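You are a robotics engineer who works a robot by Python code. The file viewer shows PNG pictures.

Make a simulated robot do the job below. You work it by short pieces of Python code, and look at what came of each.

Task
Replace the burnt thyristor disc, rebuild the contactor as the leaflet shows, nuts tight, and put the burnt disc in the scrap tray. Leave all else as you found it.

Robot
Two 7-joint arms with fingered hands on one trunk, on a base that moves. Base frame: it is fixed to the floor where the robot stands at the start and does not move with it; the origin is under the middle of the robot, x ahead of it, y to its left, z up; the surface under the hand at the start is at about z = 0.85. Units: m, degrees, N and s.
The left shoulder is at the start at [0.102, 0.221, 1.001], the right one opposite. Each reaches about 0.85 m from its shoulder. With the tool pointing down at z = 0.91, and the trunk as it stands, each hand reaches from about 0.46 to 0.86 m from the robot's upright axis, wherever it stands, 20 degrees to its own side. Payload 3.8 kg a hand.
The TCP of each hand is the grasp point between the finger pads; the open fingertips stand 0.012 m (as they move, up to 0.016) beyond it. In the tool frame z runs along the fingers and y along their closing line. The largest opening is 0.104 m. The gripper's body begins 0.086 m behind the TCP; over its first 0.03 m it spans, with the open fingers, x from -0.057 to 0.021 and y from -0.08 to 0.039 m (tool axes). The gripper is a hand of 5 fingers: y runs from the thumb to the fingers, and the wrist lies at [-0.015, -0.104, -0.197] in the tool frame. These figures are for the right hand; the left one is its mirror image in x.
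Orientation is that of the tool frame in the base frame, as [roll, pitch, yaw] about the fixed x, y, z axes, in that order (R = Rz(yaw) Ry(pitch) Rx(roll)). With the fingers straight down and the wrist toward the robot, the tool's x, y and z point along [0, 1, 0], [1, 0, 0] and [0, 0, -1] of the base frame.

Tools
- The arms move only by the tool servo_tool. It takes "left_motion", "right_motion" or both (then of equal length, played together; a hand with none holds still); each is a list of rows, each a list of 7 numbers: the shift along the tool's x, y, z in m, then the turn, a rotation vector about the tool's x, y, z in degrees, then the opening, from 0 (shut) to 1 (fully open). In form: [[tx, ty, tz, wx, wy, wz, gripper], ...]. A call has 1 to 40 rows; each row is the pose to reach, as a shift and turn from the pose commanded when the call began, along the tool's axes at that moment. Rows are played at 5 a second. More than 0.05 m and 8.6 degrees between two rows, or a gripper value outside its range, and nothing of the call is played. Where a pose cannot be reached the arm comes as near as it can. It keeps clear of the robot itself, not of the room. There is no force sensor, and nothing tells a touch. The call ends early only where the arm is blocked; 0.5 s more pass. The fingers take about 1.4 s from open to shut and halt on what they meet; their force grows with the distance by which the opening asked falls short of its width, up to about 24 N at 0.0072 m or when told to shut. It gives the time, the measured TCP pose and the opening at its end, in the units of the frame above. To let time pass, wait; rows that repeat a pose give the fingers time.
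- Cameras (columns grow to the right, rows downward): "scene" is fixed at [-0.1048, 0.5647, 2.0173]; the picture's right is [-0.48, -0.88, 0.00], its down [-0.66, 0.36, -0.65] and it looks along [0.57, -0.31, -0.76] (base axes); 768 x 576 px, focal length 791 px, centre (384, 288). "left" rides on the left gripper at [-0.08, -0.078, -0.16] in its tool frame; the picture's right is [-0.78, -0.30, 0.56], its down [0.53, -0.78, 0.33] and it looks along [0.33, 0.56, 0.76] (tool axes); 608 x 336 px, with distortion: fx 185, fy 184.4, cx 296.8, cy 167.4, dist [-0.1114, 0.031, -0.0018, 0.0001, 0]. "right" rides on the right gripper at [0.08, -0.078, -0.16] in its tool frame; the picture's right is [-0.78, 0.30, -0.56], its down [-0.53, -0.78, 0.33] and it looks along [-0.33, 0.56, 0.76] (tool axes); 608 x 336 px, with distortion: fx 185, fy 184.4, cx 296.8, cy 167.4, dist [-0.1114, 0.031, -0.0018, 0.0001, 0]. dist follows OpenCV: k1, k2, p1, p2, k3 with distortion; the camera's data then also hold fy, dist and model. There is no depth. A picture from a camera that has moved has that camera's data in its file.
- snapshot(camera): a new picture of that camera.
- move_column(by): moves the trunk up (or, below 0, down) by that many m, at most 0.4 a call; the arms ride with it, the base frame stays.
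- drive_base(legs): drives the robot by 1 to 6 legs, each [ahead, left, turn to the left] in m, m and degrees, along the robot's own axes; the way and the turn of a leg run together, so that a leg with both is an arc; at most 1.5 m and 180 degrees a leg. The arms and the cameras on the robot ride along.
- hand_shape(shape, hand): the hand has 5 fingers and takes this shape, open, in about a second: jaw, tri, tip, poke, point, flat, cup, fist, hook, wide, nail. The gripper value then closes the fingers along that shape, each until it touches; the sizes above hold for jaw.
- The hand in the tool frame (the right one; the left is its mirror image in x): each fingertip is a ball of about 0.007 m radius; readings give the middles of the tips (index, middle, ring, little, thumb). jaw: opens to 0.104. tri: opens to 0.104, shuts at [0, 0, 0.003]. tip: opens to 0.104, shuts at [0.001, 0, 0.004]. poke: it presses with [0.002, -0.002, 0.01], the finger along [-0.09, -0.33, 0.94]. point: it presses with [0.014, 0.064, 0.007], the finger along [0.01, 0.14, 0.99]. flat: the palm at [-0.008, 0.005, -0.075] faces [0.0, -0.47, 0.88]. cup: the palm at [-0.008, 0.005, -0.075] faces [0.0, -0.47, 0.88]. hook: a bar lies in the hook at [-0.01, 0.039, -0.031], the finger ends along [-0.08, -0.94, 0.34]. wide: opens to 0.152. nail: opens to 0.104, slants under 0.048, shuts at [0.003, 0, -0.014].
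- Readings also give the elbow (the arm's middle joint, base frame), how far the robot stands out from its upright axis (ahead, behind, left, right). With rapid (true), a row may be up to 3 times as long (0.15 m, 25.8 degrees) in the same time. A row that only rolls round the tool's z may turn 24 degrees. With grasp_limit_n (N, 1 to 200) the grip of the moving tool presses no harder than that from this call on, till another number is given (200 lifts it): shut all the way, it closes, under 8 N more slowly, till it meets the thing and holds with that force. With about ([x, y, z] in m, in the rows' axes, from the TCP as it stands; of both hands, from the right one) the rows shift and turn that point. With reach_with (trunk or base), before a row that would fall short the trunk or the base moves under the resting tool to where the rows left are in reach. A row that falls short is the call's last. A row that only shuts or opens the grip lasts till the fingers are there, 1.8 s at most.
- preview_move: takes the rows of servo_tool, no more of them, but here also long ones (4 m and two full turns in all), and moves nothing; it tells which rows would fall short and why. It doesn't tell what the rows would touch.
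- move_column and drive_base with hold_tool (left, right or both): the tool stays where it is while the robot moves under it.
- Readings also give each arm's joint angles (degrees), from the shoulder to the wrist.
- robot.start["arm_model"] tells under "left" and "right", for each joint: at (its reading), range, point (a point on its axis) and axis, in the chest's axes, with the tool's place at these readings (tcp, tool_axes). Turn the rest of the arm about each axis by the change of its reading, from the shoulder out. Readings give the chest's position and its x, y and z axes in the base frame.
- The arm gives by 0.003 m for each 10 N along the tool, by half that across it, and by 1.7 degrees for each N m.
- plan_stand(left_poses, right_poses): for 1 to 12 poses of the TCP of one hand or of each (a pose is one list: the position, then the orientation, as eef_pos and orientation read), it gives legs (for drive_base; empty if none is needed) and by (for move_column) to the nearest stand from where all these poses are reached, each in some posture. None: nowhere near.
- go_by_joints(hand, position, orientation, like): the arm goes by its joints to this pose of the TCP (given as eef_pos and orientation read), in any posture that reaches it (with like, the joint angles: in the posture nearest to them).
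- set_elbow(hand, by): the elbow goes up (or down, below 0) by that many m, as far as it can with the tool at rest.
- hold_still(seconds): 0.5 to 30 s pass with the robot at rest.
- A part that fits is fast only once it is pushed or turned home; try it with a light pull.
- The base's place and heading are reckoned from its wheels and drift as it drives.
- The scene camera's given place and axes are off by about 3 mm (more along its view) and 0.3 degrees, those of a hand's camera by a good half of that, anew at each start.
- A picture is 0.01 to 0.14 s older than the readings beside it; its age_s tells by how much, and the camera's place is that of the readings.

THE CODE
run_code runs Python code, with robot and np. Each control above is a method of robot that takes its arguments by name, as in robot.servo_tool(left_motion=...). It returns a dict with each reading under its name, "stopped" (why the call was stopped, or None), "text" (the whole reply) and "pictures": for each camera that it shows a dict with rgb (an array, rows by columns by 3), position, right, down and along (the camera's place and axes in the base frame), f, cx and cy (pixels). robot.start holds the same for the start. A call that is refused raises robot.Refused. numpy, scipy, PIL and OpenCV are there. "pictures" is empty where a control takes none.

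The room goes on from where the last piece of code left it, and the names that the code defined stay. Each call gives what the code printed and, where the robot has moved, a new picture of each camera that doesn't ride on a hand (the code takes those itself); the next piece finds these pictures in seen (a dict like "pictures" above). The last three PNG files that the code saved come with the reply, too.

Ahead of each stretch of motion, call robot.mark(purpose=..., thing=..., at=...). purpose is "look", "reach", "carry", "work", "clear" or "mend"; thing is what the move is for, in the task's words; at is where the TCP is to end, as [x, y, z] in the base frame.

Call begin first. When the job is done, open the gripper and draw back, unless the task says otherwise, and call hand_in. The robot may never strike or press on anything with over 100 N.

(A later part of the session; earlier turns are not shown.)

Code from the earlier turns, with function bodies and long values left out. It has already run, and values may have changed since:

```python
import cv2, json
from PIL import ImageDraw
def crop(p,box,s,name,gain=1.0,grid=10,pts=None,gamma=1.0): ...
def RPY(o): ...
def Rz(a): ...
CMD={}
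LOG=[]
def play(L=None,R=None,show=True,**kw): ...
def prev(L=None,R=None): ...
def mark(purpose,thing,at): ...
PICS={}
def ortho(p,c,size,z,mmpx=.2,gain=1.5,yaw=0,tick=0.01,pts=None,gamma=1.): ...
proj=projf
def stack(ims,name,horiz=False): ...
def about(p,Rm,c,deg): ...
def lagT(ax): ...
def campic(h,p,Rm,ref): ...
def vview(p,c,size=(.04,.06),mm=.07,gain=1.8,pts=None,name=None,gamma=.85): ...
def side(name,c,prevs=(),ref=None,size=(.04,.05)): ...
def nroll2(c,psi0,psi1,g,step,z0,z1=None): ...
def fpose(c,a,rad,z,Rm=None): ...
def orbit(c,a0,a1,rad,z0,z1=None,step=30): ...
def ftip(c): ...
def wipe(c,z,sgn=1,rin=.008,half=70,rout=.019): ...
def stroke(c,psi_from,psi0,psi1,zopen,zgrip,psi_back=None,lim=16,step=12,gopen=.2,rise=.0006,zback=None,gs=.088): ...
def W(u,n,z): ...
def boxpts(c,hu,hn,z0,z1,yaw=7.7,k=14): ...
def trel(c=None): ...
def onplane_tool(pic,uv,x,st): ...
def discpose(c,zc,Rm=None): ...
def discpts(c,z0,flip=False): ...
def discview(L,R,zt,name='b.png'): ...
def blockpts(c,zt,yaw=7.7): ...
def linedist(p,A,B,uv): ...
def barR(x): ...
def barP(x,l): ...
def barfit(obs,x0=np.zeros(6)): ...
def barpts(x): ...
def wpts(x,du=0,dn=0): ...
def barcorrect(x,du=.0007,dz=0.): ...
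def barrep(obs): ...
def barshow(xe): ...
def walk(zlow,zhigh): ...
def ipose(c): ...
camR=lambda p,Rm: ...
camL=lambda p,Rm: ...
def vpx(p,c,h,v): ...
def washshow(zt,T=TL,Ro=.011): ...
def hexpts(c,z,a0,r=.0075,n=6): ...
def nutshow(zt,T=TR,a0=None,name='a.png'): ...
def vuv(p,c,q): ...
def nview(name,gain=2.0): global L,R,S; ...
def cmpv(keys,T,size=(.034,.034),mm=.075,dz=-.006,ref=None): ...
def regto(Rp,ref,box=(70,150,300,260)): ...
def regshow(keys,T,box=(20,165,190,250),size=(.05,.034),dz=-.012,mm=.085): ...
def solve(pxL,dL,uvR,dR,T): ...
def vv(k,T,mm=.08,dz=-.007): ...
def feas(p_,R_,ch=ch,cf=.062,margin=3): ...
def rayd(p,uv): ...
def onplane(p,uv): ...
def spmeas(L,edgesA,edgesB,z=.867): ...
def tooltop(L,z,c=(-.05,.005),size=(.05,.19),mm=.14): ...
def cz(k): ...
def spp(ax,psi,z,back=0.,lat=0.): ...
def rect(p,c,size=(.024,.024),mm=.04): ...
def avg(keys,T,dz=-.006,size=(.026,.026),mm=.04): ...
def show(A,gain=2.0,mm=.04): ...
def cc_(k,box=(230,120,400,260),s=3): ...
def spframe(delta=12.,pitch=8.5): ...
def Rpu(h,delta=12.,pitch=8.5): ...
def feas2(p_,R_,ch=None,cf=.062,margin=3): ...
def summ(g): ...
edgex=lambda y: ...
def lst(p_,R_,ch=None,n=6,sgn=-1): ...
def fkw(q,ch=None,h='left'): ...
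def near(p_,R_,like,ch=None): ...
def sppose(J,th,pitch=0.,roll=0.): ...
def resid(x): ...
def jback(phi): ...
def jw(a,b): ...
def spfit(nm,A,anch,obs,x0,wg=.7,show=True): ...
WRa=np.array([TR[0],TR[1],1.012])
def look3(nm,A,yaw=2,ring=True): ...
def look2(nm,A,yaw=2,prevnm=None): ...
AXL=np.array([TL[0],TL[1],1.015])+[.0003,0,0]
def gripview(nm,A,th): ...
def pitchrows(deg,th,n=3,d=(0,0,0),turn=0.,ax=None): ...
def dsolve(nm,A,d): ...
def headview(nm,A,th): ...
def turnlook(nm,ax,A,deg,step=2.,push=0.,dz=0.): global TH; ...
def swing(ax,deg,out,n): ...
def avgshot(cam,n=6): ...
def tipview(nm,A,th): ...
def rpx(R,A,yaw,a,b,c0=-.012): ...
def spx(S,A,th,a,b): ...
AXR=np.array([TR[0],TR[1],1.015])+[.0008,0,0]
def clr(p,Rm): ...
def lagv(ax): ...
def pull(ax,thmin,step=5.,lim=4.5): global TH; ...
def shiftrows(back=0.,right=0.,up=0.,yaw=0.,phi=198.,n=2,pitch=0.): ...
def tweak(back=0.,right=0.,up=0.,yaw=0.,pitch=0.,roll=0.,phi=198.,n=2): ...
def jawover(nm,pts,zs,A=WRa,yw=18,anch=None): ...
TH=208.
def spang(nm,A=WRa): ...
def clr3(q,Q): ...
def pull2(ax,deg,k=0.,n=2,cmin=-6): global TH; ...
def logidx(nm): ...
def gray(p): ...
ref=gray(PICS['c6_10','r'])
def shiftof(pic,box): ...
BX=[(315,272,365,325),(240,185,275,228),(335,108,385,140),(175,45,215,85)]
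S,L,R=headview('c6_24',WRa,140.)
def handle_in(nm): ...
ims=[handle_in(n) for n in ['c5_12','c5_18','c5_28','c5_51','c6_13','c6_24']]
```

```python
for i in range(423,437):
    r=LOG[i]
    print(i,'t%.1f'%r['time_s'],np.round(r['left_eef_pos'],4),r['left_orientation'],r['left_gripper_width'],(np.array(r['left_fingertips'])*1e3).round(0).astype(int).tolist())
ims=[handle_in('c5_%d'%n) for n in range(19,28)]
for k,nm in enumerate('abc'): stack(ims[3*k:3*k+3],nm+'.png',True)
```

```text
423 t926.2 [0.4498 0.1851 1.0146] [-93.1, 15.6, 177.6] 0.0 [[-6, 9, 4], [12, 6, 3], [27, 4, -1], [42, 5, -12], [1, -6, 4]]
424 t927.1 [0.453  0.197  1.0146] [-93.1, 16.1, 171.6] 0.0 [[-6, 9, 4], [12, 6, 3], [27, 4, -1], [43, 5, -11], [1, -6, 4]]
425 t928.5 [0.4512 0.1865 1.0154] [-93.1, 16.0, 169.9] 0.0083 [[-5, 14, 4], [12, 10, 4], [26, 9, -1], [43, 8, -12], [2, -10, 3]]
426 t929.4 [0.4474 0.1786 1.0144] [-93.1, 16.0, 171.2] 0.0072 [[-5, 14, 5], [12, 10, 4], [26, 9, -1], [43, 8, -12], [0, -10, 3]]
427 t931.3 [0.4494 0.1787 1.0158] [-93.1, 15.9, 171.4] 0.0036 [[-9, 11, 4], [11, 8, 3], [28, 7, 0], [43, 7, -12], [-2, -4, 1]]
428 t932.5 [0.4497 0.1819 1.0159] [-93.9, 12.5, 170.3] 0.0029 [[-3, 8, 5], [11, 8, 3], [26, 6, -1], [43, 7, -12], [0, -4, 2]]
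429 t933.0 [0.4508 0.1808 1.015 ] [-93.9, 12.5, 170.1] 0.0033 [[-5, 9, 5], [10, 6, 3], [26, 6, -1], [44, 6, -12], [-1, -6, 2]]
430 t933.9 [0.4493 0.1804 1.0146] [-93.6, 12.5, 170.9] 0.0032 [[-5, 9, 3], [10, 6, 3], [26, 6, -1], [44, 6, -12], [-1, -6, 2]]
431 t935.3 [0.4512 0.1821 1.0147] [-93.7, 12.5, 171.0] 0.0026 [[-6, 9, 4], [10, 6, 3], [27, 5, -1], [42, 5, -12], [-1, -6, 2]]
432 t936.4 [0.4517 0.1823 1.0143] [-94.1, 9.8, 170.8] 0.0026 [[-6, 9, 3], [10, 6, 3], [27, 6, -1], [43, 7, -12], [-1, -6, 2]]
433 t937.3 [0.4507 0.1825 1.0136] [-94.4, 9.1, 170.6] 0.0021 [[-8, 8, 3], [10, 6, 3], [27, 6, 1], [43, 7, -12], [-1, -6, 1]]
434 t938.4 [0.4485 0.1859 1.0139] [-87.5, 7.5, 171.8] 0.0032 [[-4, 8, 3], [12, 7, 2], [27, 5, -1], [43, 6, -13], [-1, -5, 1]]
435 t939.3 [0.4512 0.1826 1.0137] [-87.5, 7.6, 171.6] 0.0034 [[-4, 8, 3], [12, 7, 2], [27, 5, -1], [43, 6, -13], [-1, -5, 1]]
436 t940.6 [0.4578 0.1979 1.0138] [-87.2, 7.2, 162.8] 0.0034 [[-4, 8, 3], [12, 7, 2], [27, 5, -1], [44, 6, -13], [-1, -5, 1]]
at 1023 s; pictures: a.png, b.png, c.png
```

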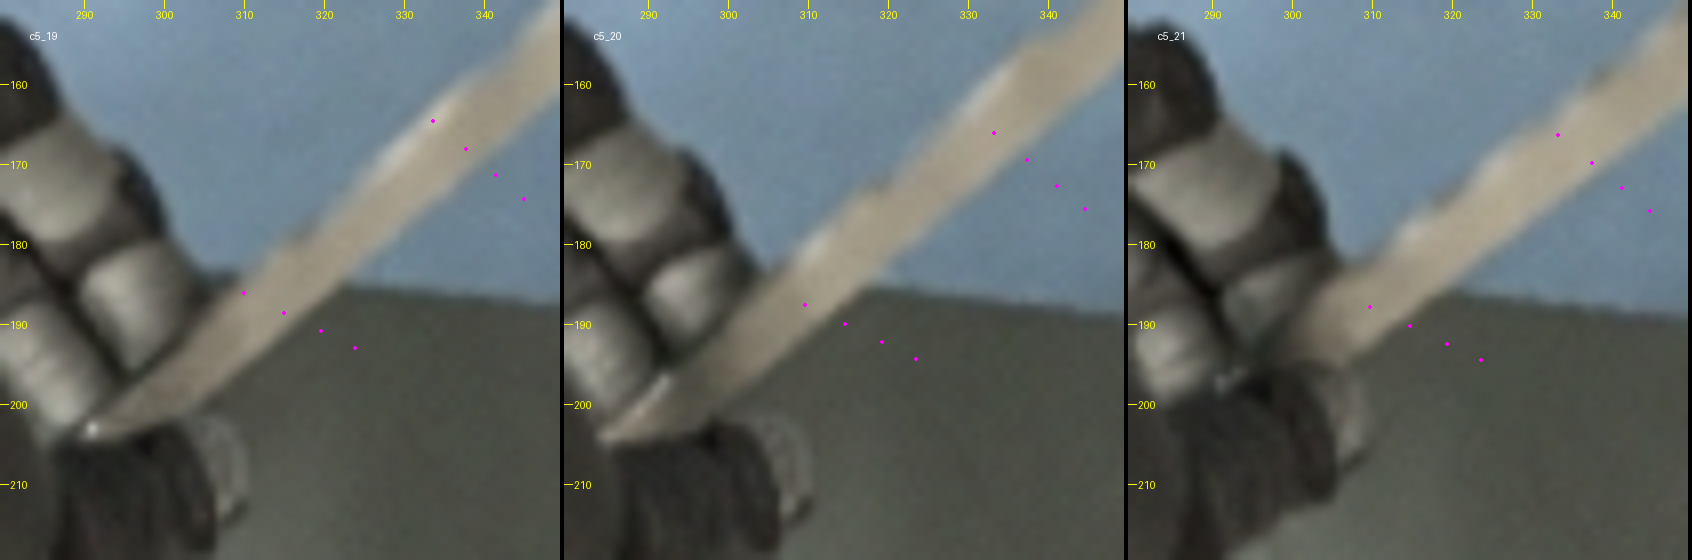

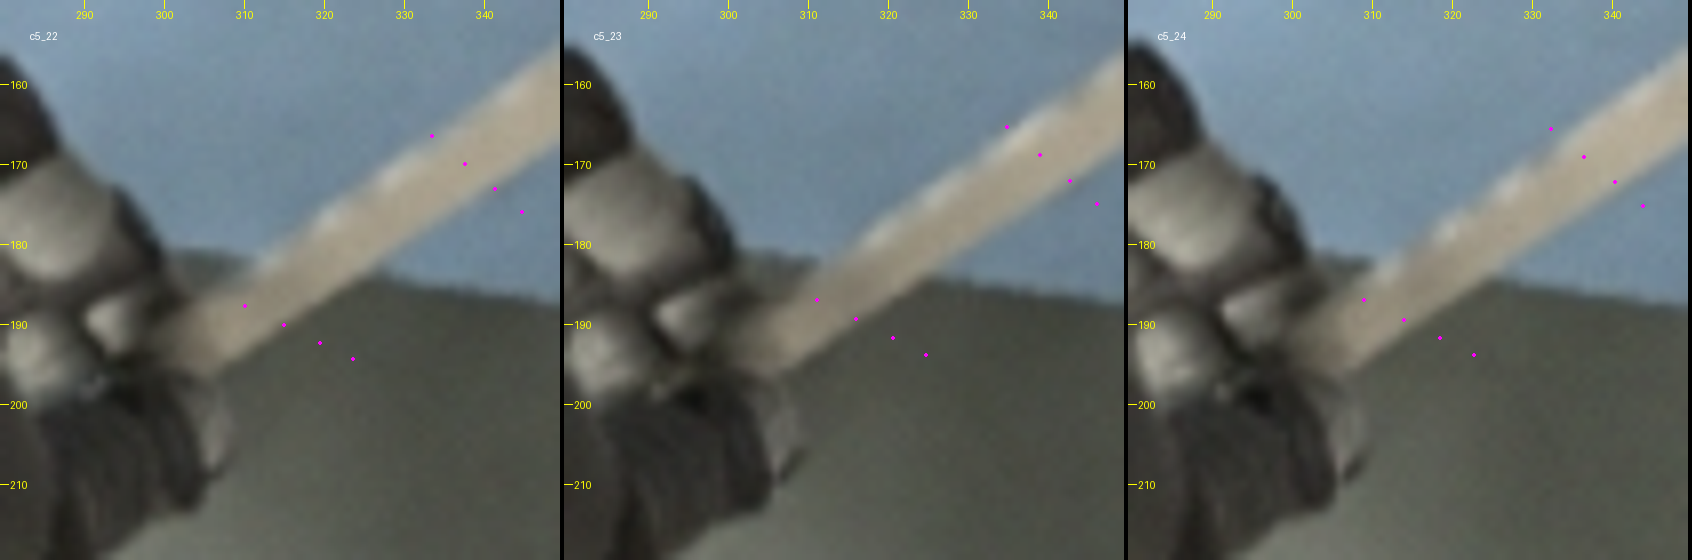

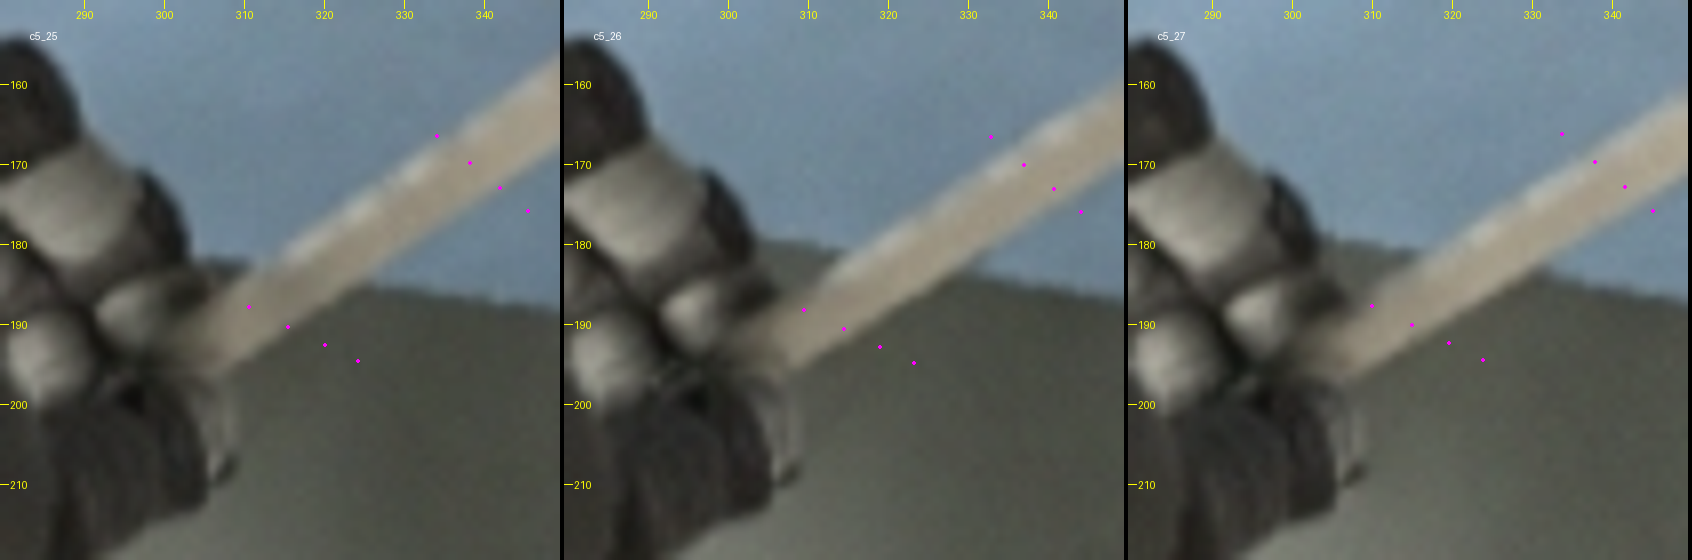

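```python
def arc(ax,deg,yaw=0.,n=3,g=0.,rad=0.):
    p,Rm=CMD['left']; rows=[]
    for i in range(1,n+1):
        q,_=about(p,Rm,ax,deg*i/n); u=(q-ax)*[1,1,0]; u/=np.linalg.norm(u); rows.append((q+u*rad*i/n,Rz(yaw*i/n)@Rm,g))
    return rows
rows=arc(AXR,5.5,yaw=1.,n=3); t=prev(L=rows); assert t.startswith('every'),t
mark('work','spanner',rows[-1][0]); play(L=rows); TH+=5.5; print(lagT(AXR))
rows=[(*CMD['left'],0.)]+arc(AXR,7.5,yaw=-2.,n=4); t=prev(L=rows); assert t.startswith('every'),t
mark('work','spanner',rows[-1][0]); play(L=rows,grasp_limit_n=3); TH+=7.5; print(lagT(AXR))
S,L,R=headview('c6_25',WRa,140.); handle_in('c6_25').save('c.png')
```

```text
left t=1024.1 p=[0.4931 0.1291 1.0155] o=[-91.9  11.3 154.3] w=0.0000 q=[22, 34, -17, 81, 89, -89, 81] | err mm [-2.7  1.6 -0.2] deg [ 0.   0.3 -0.7]
lag tang 0.8 rad 3.0 z -0.2
left t=1025.6 p=[0.4862 0.1203 1.016 ] o=[-91.9  11.3 152.9] w=0.0000 q=[22, 33, -18, 82, 89, -89, 82] | err mm [-0.2  3.1  0.3] deg [ 0.1  0.3 -0.1]
lag tang -2.4 rad 2.1 z 0.3
[[-0.0061, 0.0089, 0.0036], [0.0109, 0.008, 0.0045], [0.0268, 0.0041, -0.0004], [0.0429, 0.0056, -0.011], [0.0005, -0.0075, 0.0023]]
[[-100.2, -1.6, -3.6], [-116.4, -6.3, -6.1], [-133.4, -5.3, -5.3], [-151.0, 1.6, -9.5], [-109.8, -3.0, 11.2]]
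at 1026 s; pictures: scene, a.png, b.png, c.png
```

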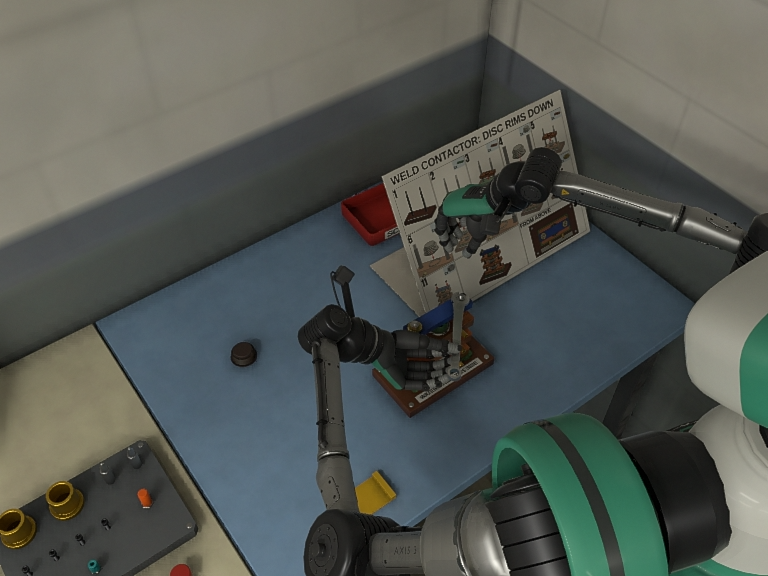

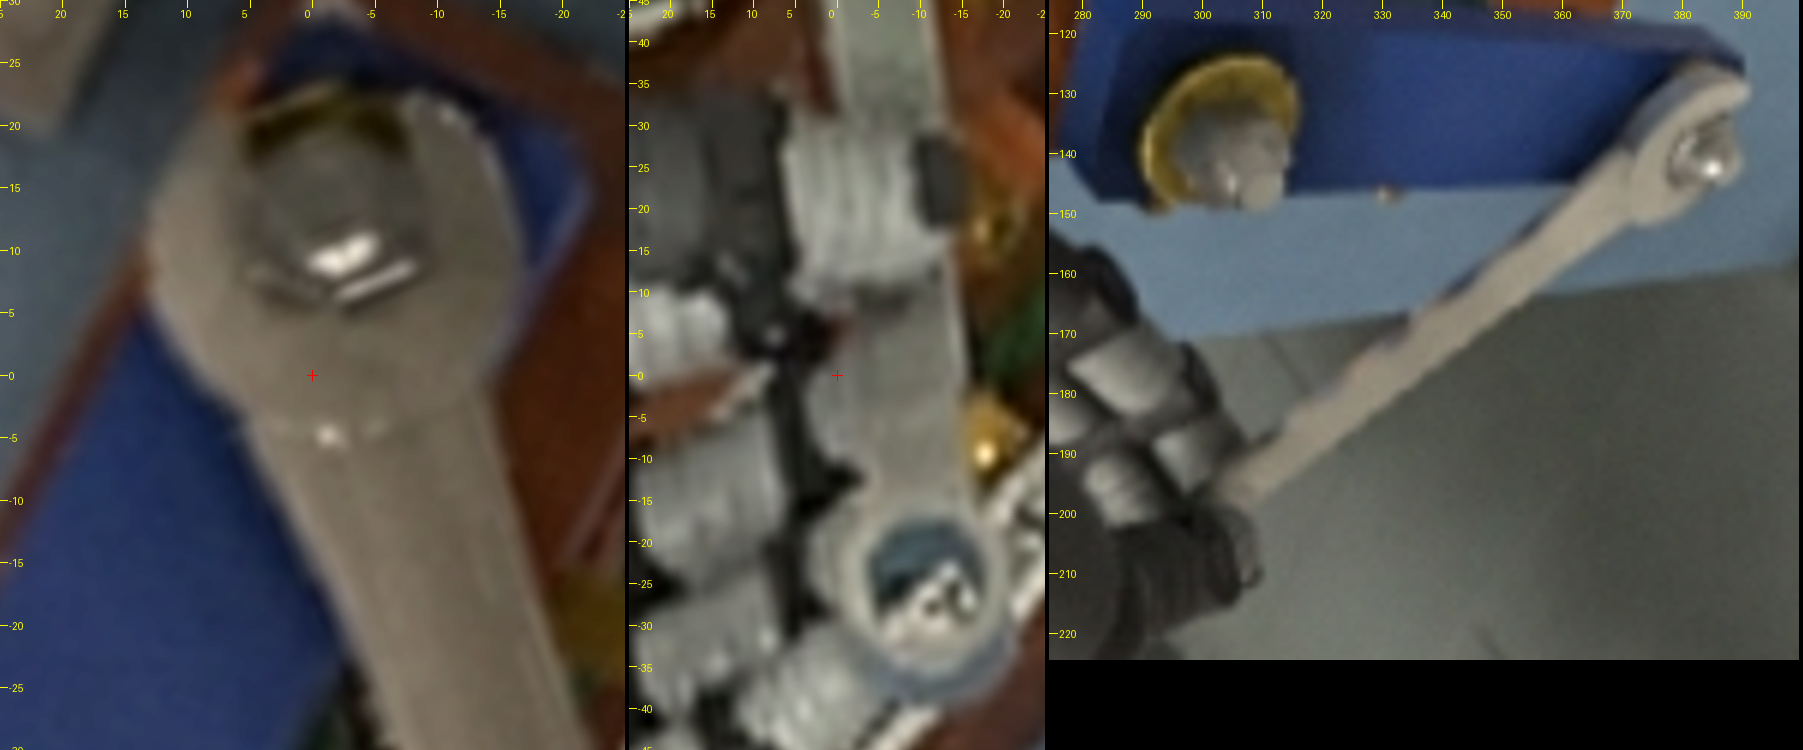

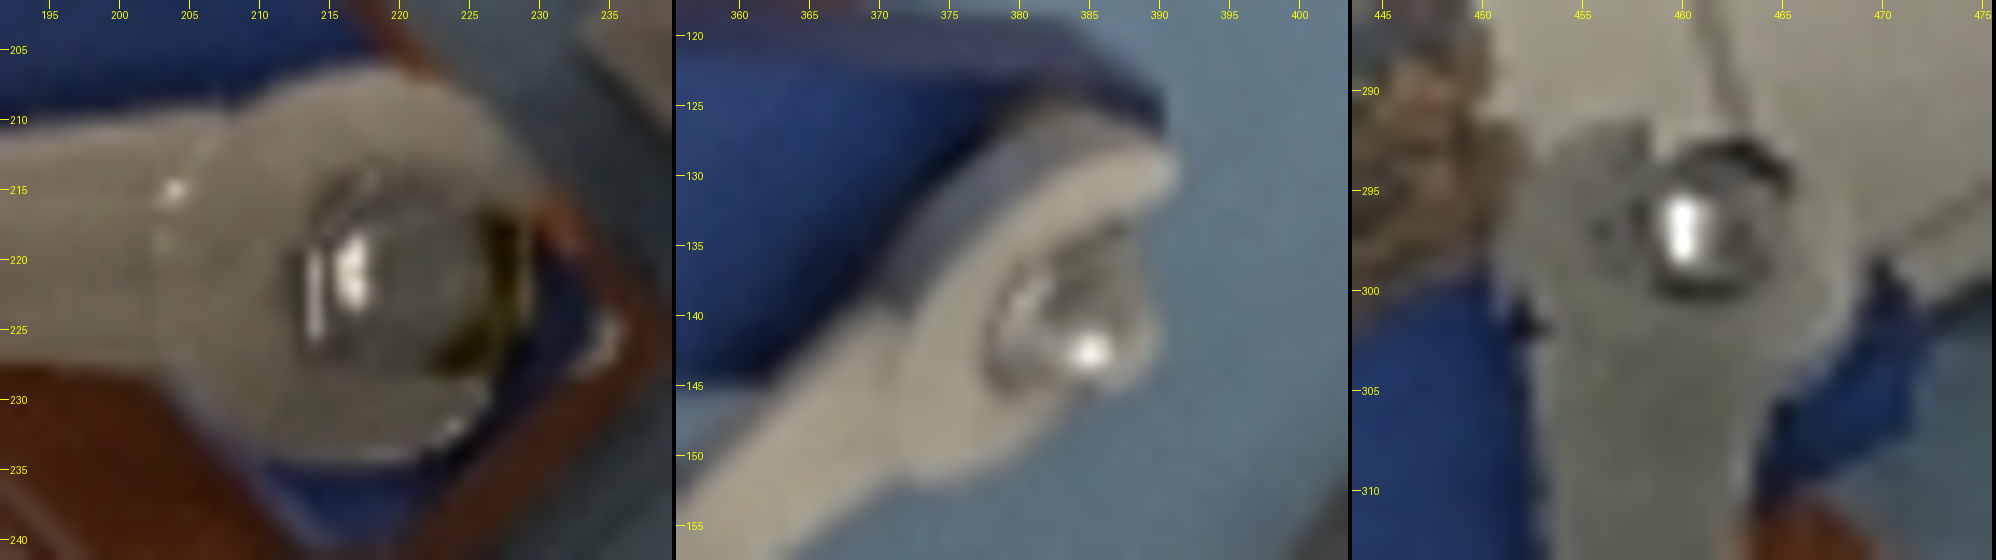

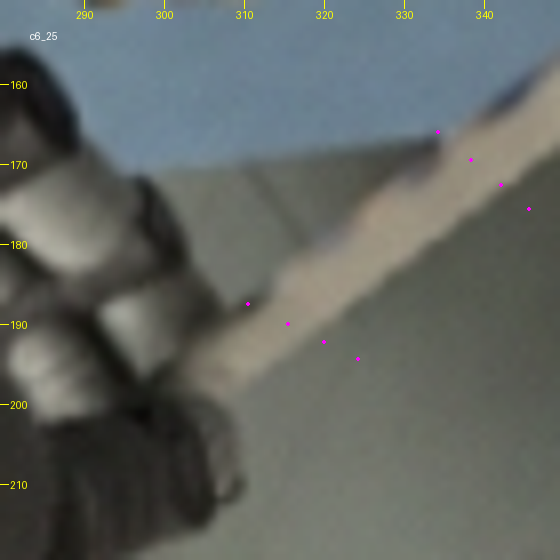

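```python
rows=[(*CMD['left'],.06)]*2; mark('work','spanner',rows[-1][0]); play(L=rows,grasp_limit_n=200); print(lagT(AXR))
S,L,R=headview('c6_26',WRa,140.); handle_in('c6_26').save('c.png')
```

```text
left t=1026.9 p=[0.4844 0.1163 1.0165] o=[-91.9  11.4 152.9] w=0.0062 q=[22, 33, -18, 82, 89, -89, 82] | err mm [-2.  -0.9  0.8] deg [ 0.   0.2 -0.1]
lag tang 1.9 rad 1.0 z 0.8
[[-0.0058, 0.0129, 0.0032], [0.0093, 0.0092, 0.004], [0.0274, 0.0088, -0.0005], [0.0434, 0.0077, -0.0127], [0.0006, -0.0099, 0.0026]]
[[-98.6, -5.2, -7.1], [-113.6, -9.6, -6.5], [-132.0, -9.2, -9.5], [-150.3, -0.9, -11.2], [-109.1, -7.8, 14.0]]
at 1027 s; pictures: scene, a.png, b.png, c.png
```

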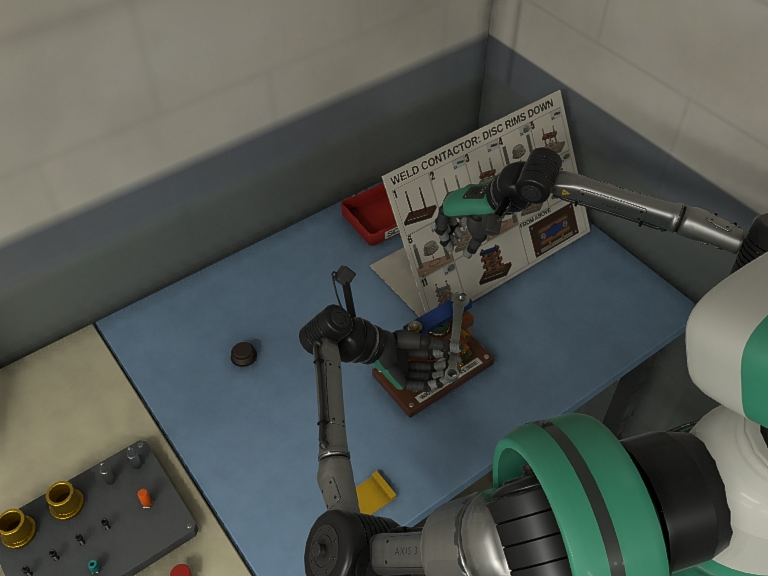

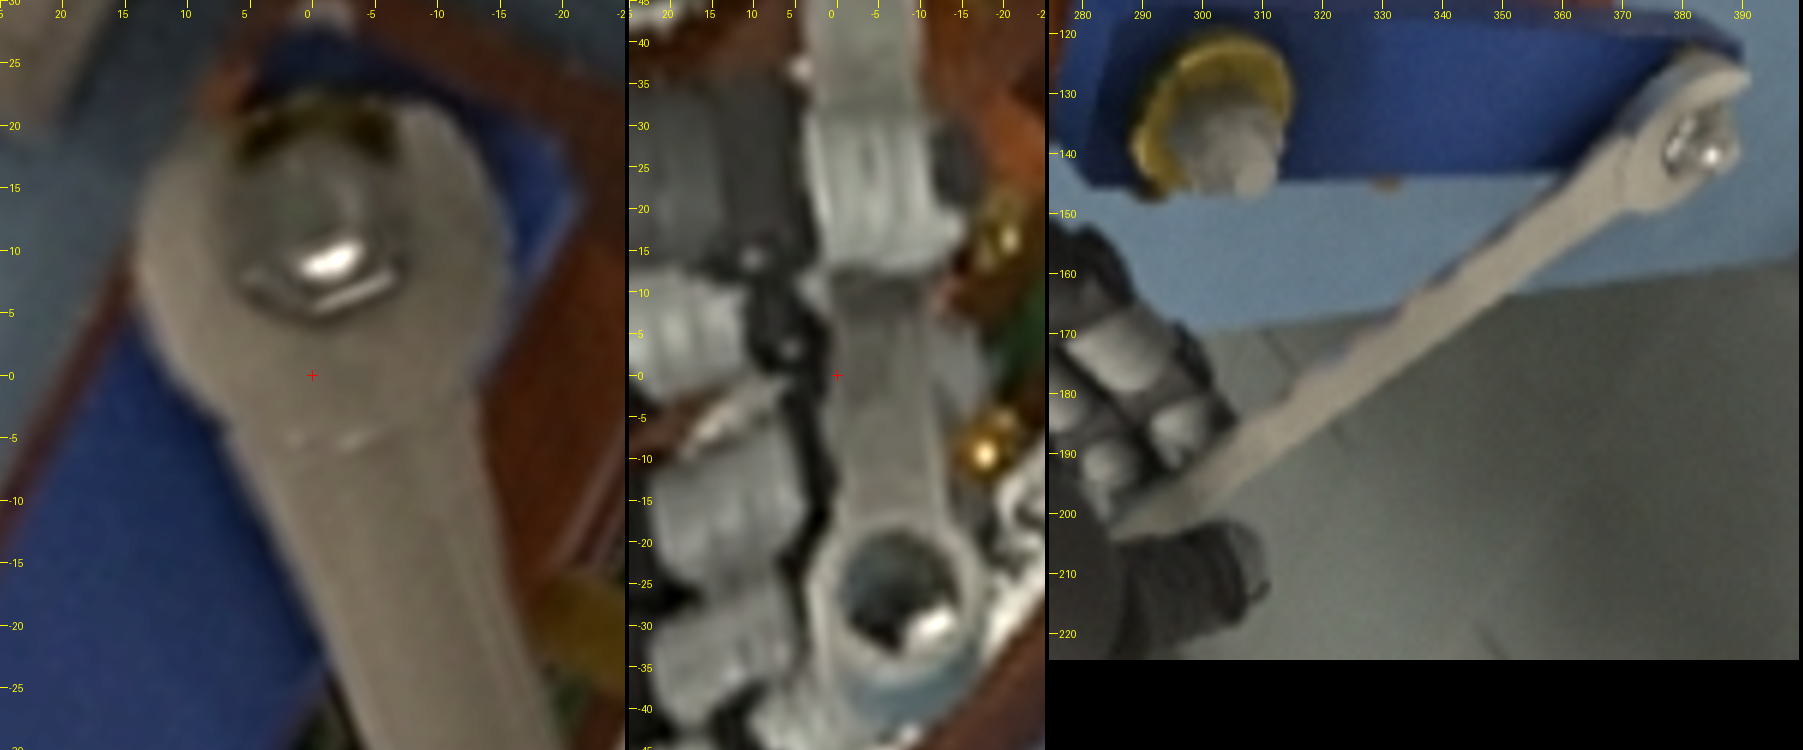

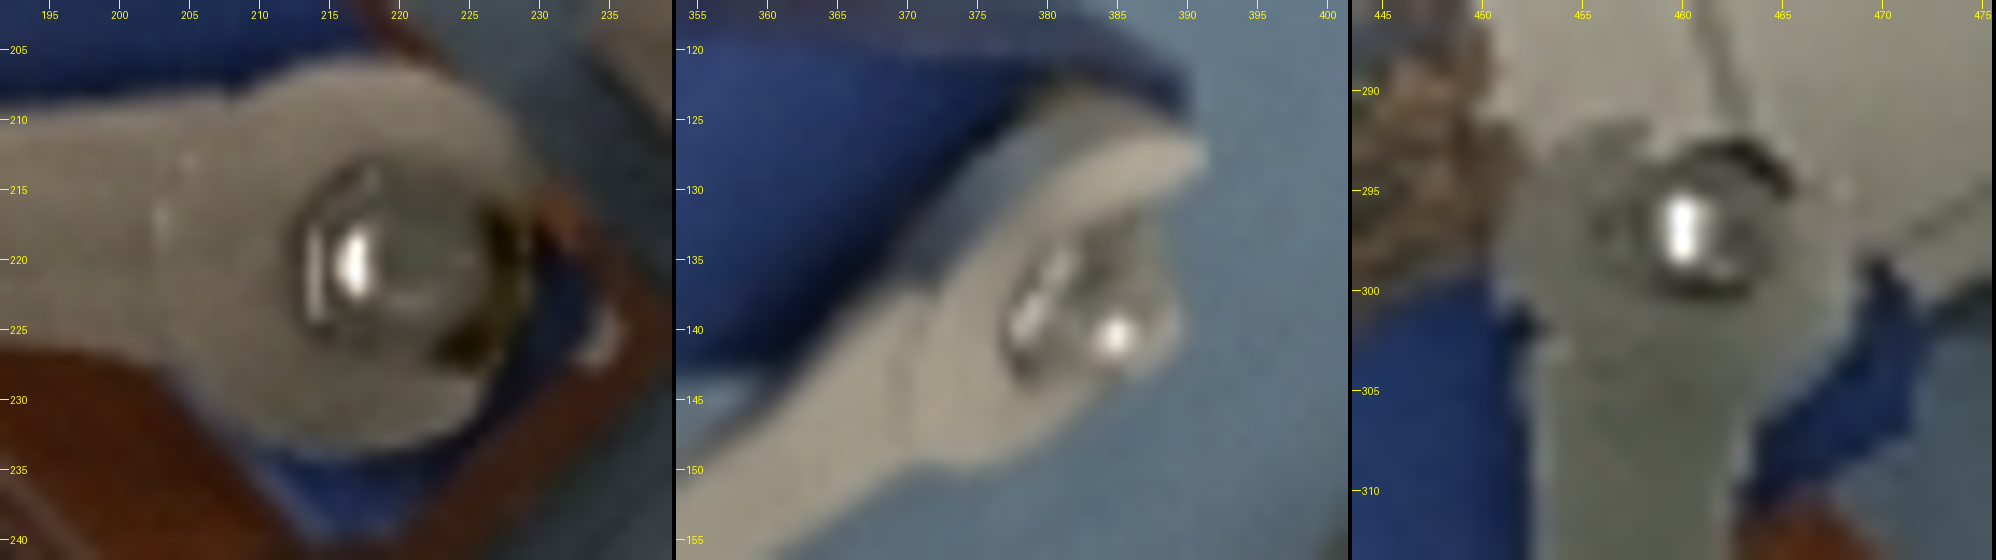

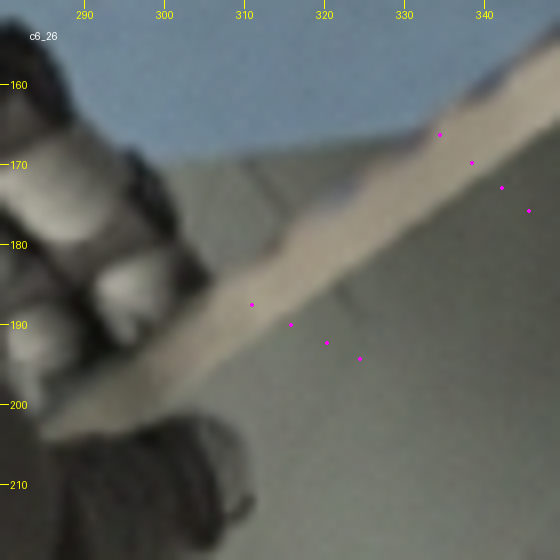

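```python
rows=arc(AXR,-1.,n=2,g=.06)[-1:]; rows+=[(*rows[-1][:2],0.)]*4; t=prev(L=rows); assert t.startswith('every'),t
mark('work','spanner',rows[-1][0]); play(L=rows,grasp_limit_n=200); TH-=1; print(lagT(AXR))
S,L,R=headview('c6_27',WRa,140.); handle_in('c6_27').save('c.png')
```

```text
left t=1028.5 p=[0.4832 0.1216 1.0145] o=[-91.9  11.1 152.8] w=0.0002 q=[22, 34, -18, 82, 89, -90, 82] | err mm [-4.3  3.  -1.2] deg [ 0.1  0.4 -0.2]
lag tang 0.4 rad 5.2 z -1.2
[[-0.0115, 0.0086, 0.0039], [0.0113, 0.0047, 0.0028], [0.0282, 0.0021, 0.0], [0.0435, 0.0038, -0.0121], [-0.0029, -0.0048, 0.0035]]
[[-98.2, -1.7, -3.8], [-121.0, -5.9, -4.4], [-138.2, -7.0, -5.0], [-155.3, 1.5, -9.2], [-108.9, -4.2, 7.7]]
at 1029 s; pictures: scene, a.png, b.png, c.png
```

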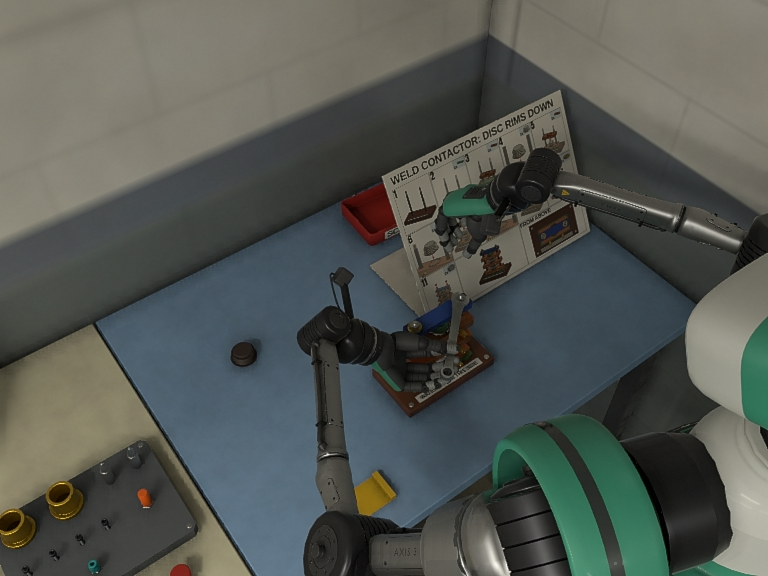

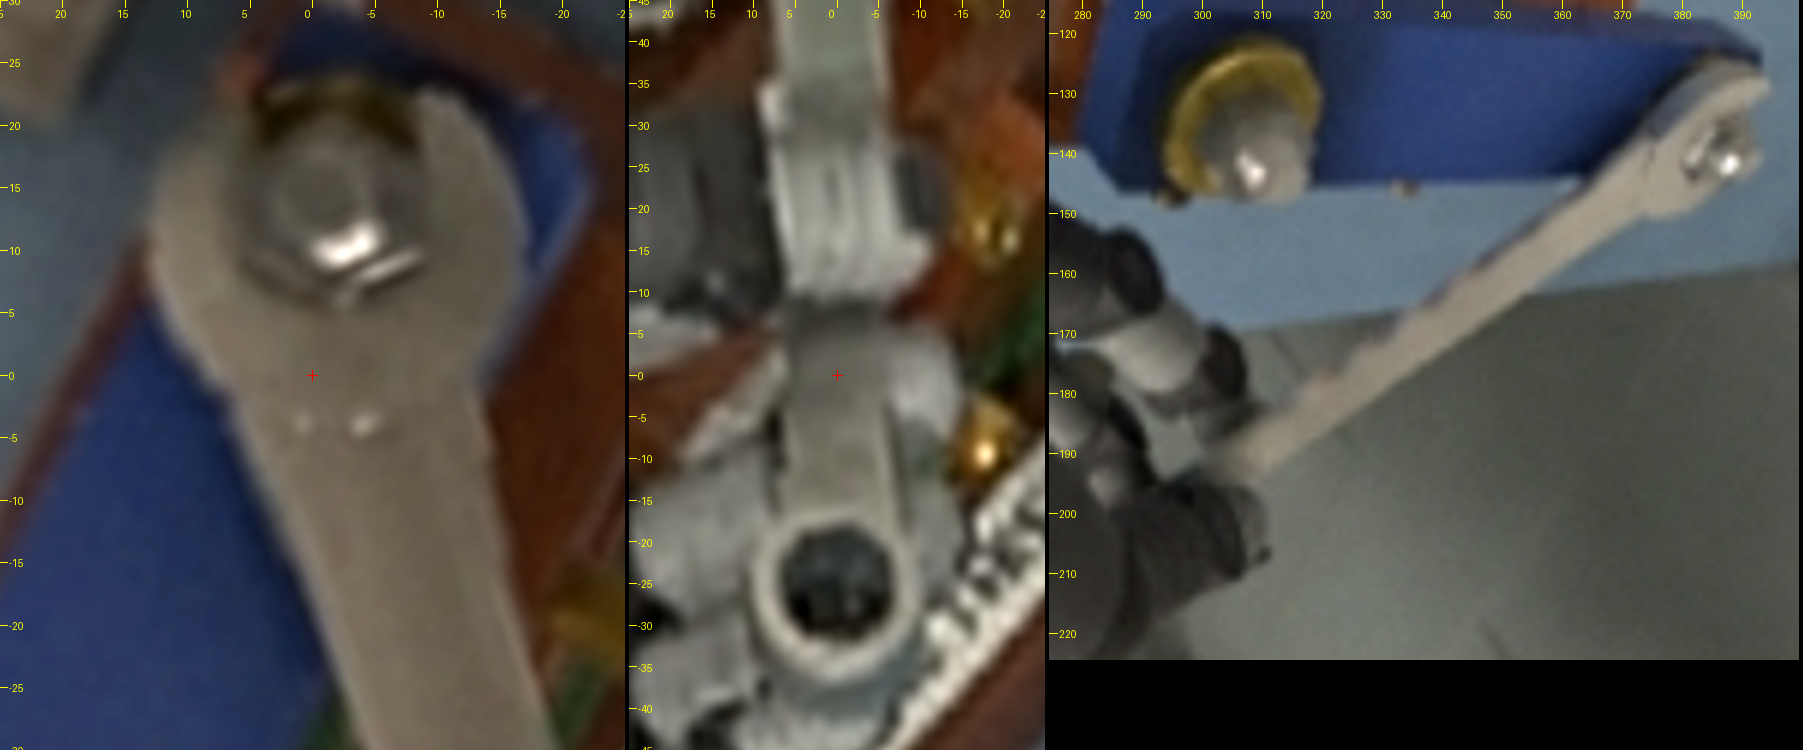

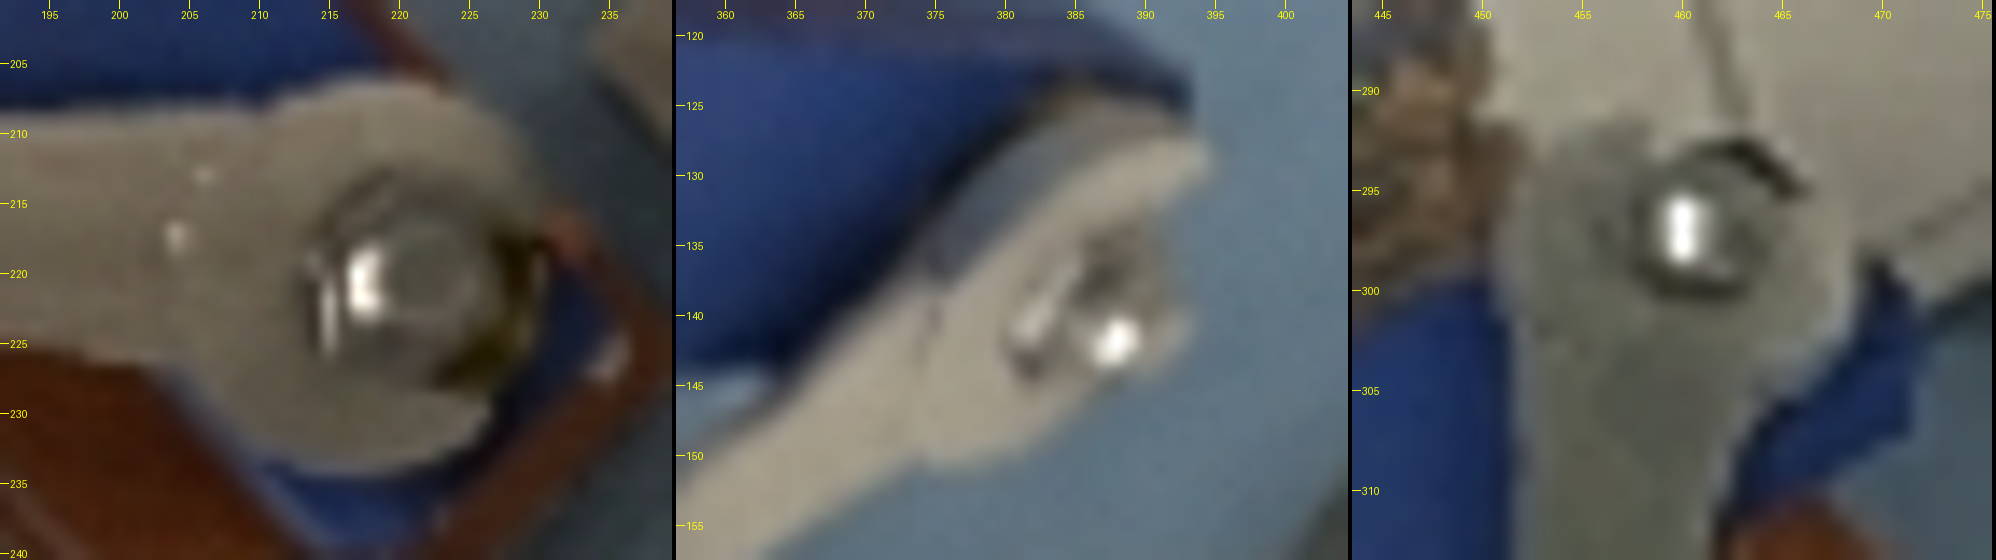

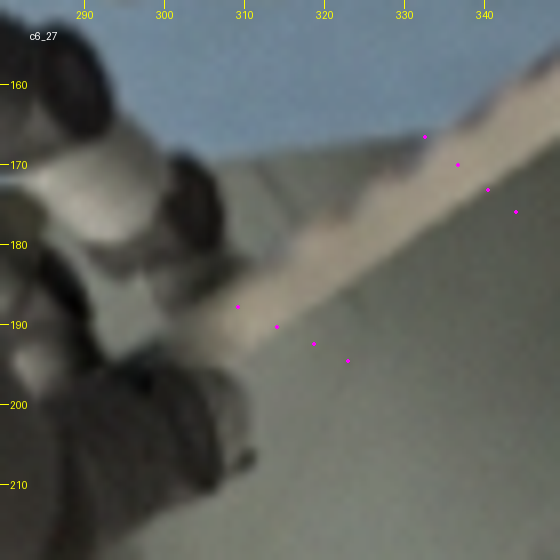

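```python
CM=CMD['left']; r1=tweak(back=.009,phi=125.,pitch=-1.,n=3); CMD['left']=r1[-1][:2]; r2=tweak(back=.011,phi=127.,pitch=-3.,n=3); CMD['left']=CM
rows=r1+r2; t=prev(L=rows); assert t.startswith('every'),t
mark('clear','right nut',rows[-1][0]); play(L=rows)
S,L,R=headview('c6_28',WRa,140.); handle_in('c6_28').save('c.png')
```

```text
left t=1030.0 p=[0.4732 0.1242 1.0179] o=[-90.9  15.2 152.6] w=0.0002 q=[17, 35, -15, 86, 91, -88, 78] | err mm [ -2.6 -10.6   2.2] deg [-0.1  0.4 -0.6]
[[-0.0099, 0.0084, 0.0036], [0.0111, -0.0018, 0.0], [0.0278, -0.0019, 0.0004], [0.0401, 0.0015, -0.0134], [-0.0031, 0.0041, -0.0003]]
[[-108.7, -6.3, 0.3], [-131.9, -8.0, 4.7], [-147.5, -11.9, 0.4], [-161.3, -0.8, -5.9], [-117.1, -4.3, 2.8]]
at 1030 s; pictures: scene, a.png, b.png, c.png
```

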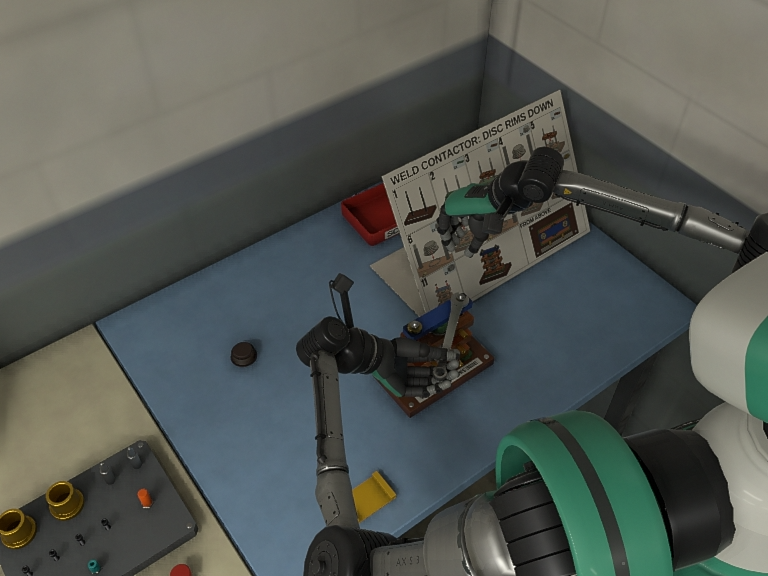

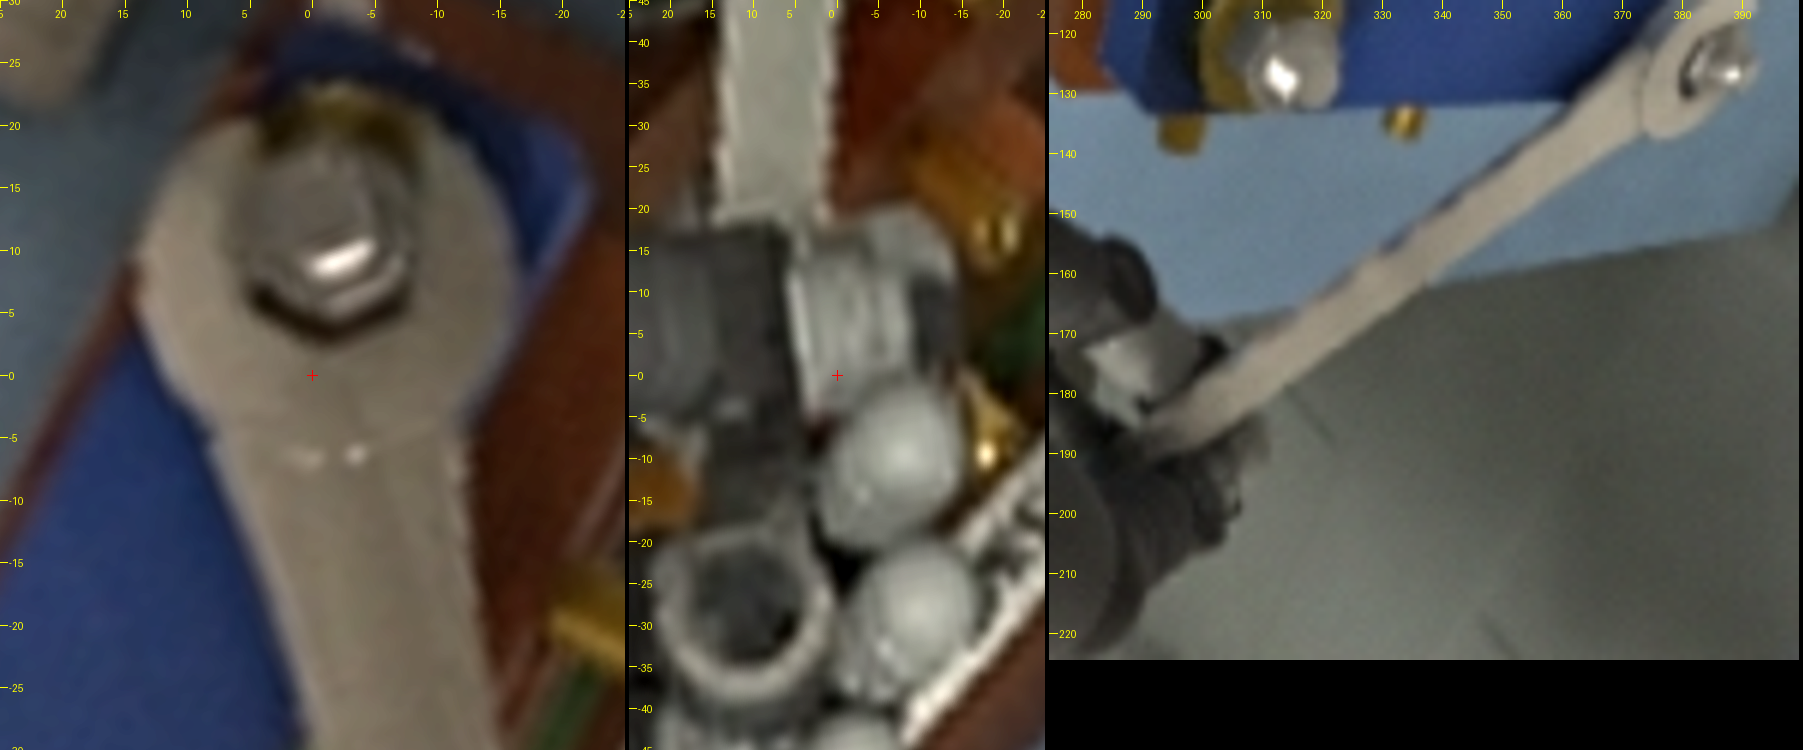

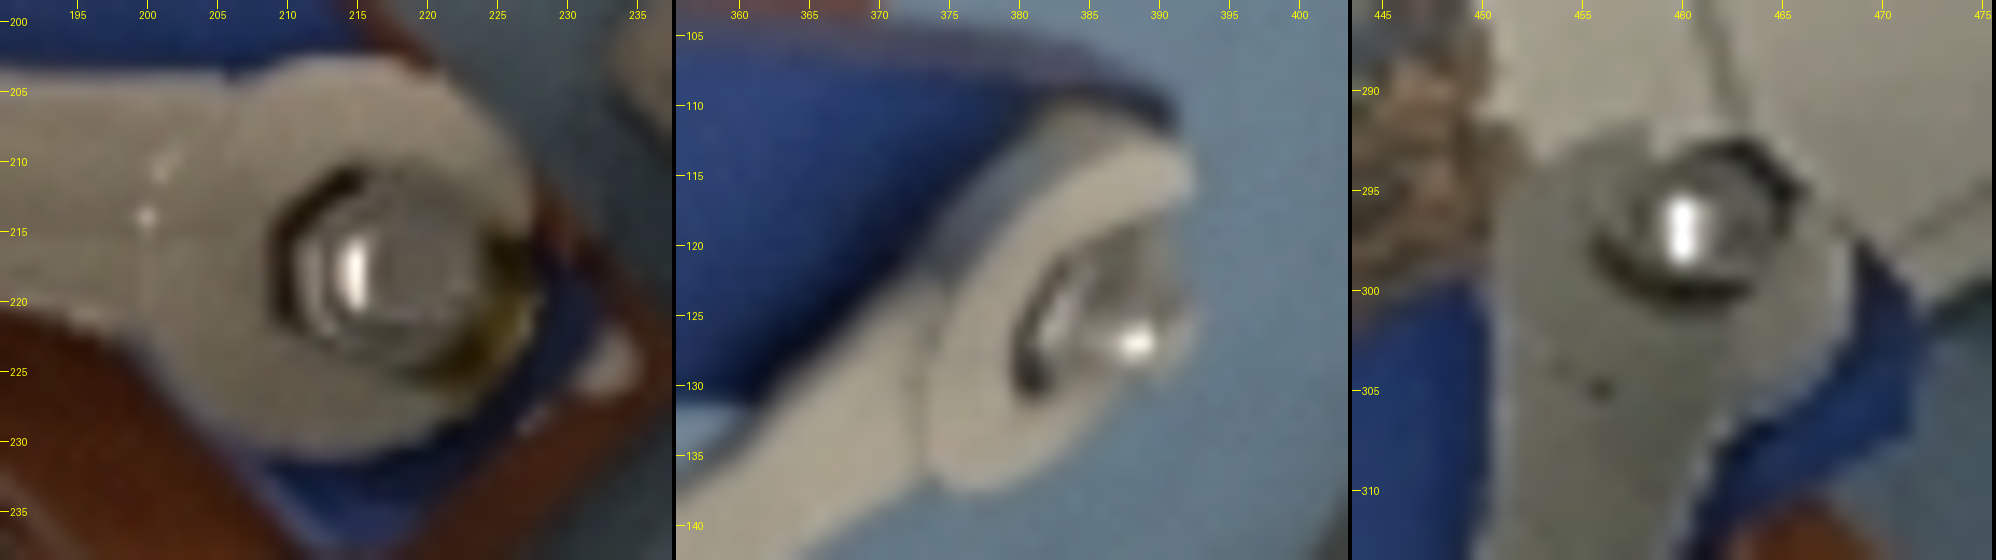

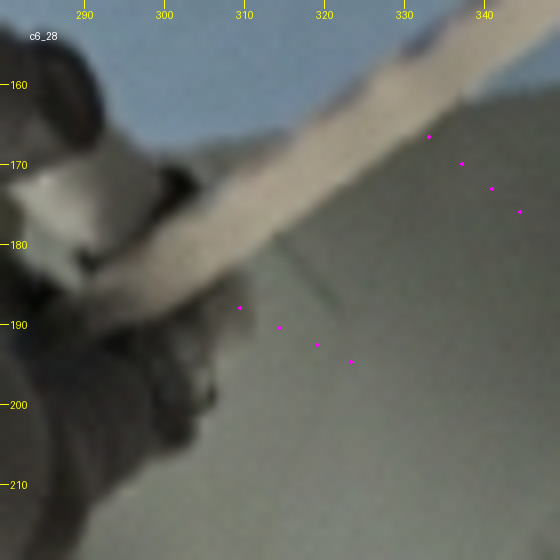

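```python
print(lagT(AXR), ' | '.join(shiftof(R,b) for b in BX))
p_,R_=CMD['left']; u=jback(139.); tg=jback(49.)
rows=[(p_-u*.003+tg*.001,R_,0.),(p_-u*.0065+tg*.003,R_,0.)]; t=prev(L=rows); assert t.startswith('every'),t
mark('work','right nut',rows[-1][0]); play(L=rows); print(lagT(AXR))
S,L,R=headview('c6_29',WRa,140.); print(' | '.join(shiftof(R,b) for b in BX))
ortho(R,np.array([.515,.12,0]),(.12,.12),.995,mmpx=.15,gain=2.2,tick=.01).save('c.png')
```

```text
lag tang 9.6 rad -5.1 z 2.2 -0.28 -0.69 (0.99) | -1.17 -1.13 (0.95) | -1.01 -1.62 (0.95) | -0.80 -0.68 (1.00)
left t=1030.9 p=[0.478  0.1275 1.0177] o=[-90.9  15.2 152.6] w=0.0002 q=[19, 34, -16, 84, 91, -88, 77] | err mm [-4.6 -5.3  2. ] deg [-0.1  0.4 -0.6]
lag tang 7.0 rad -0.2 z 2.0
[[-0.0069, 0.0082, 0.004], [0.0097, -0.0017, -0.0004], [0.0278, -0.0019, 0.0004], [0.0414, 0.003, -0.0132], [-0.002, 0.0035, 0.0]]
[[-109.9, -1.7, -0.5], [-129.1, -1.7, 4.8], [-146.0, -6.3, 0.2], [-160.6, 4.5, -7.8], [-116.6, 0.8, 2.8]]
-0.07 -0.55 (1.00) | -0.33 -0.52 (0.93) | -0.46 -0.41 (0.95) |  0.21  0.02 (0.99)
at 1031 s; pictures: scene, a.png, b.png, c.png
```

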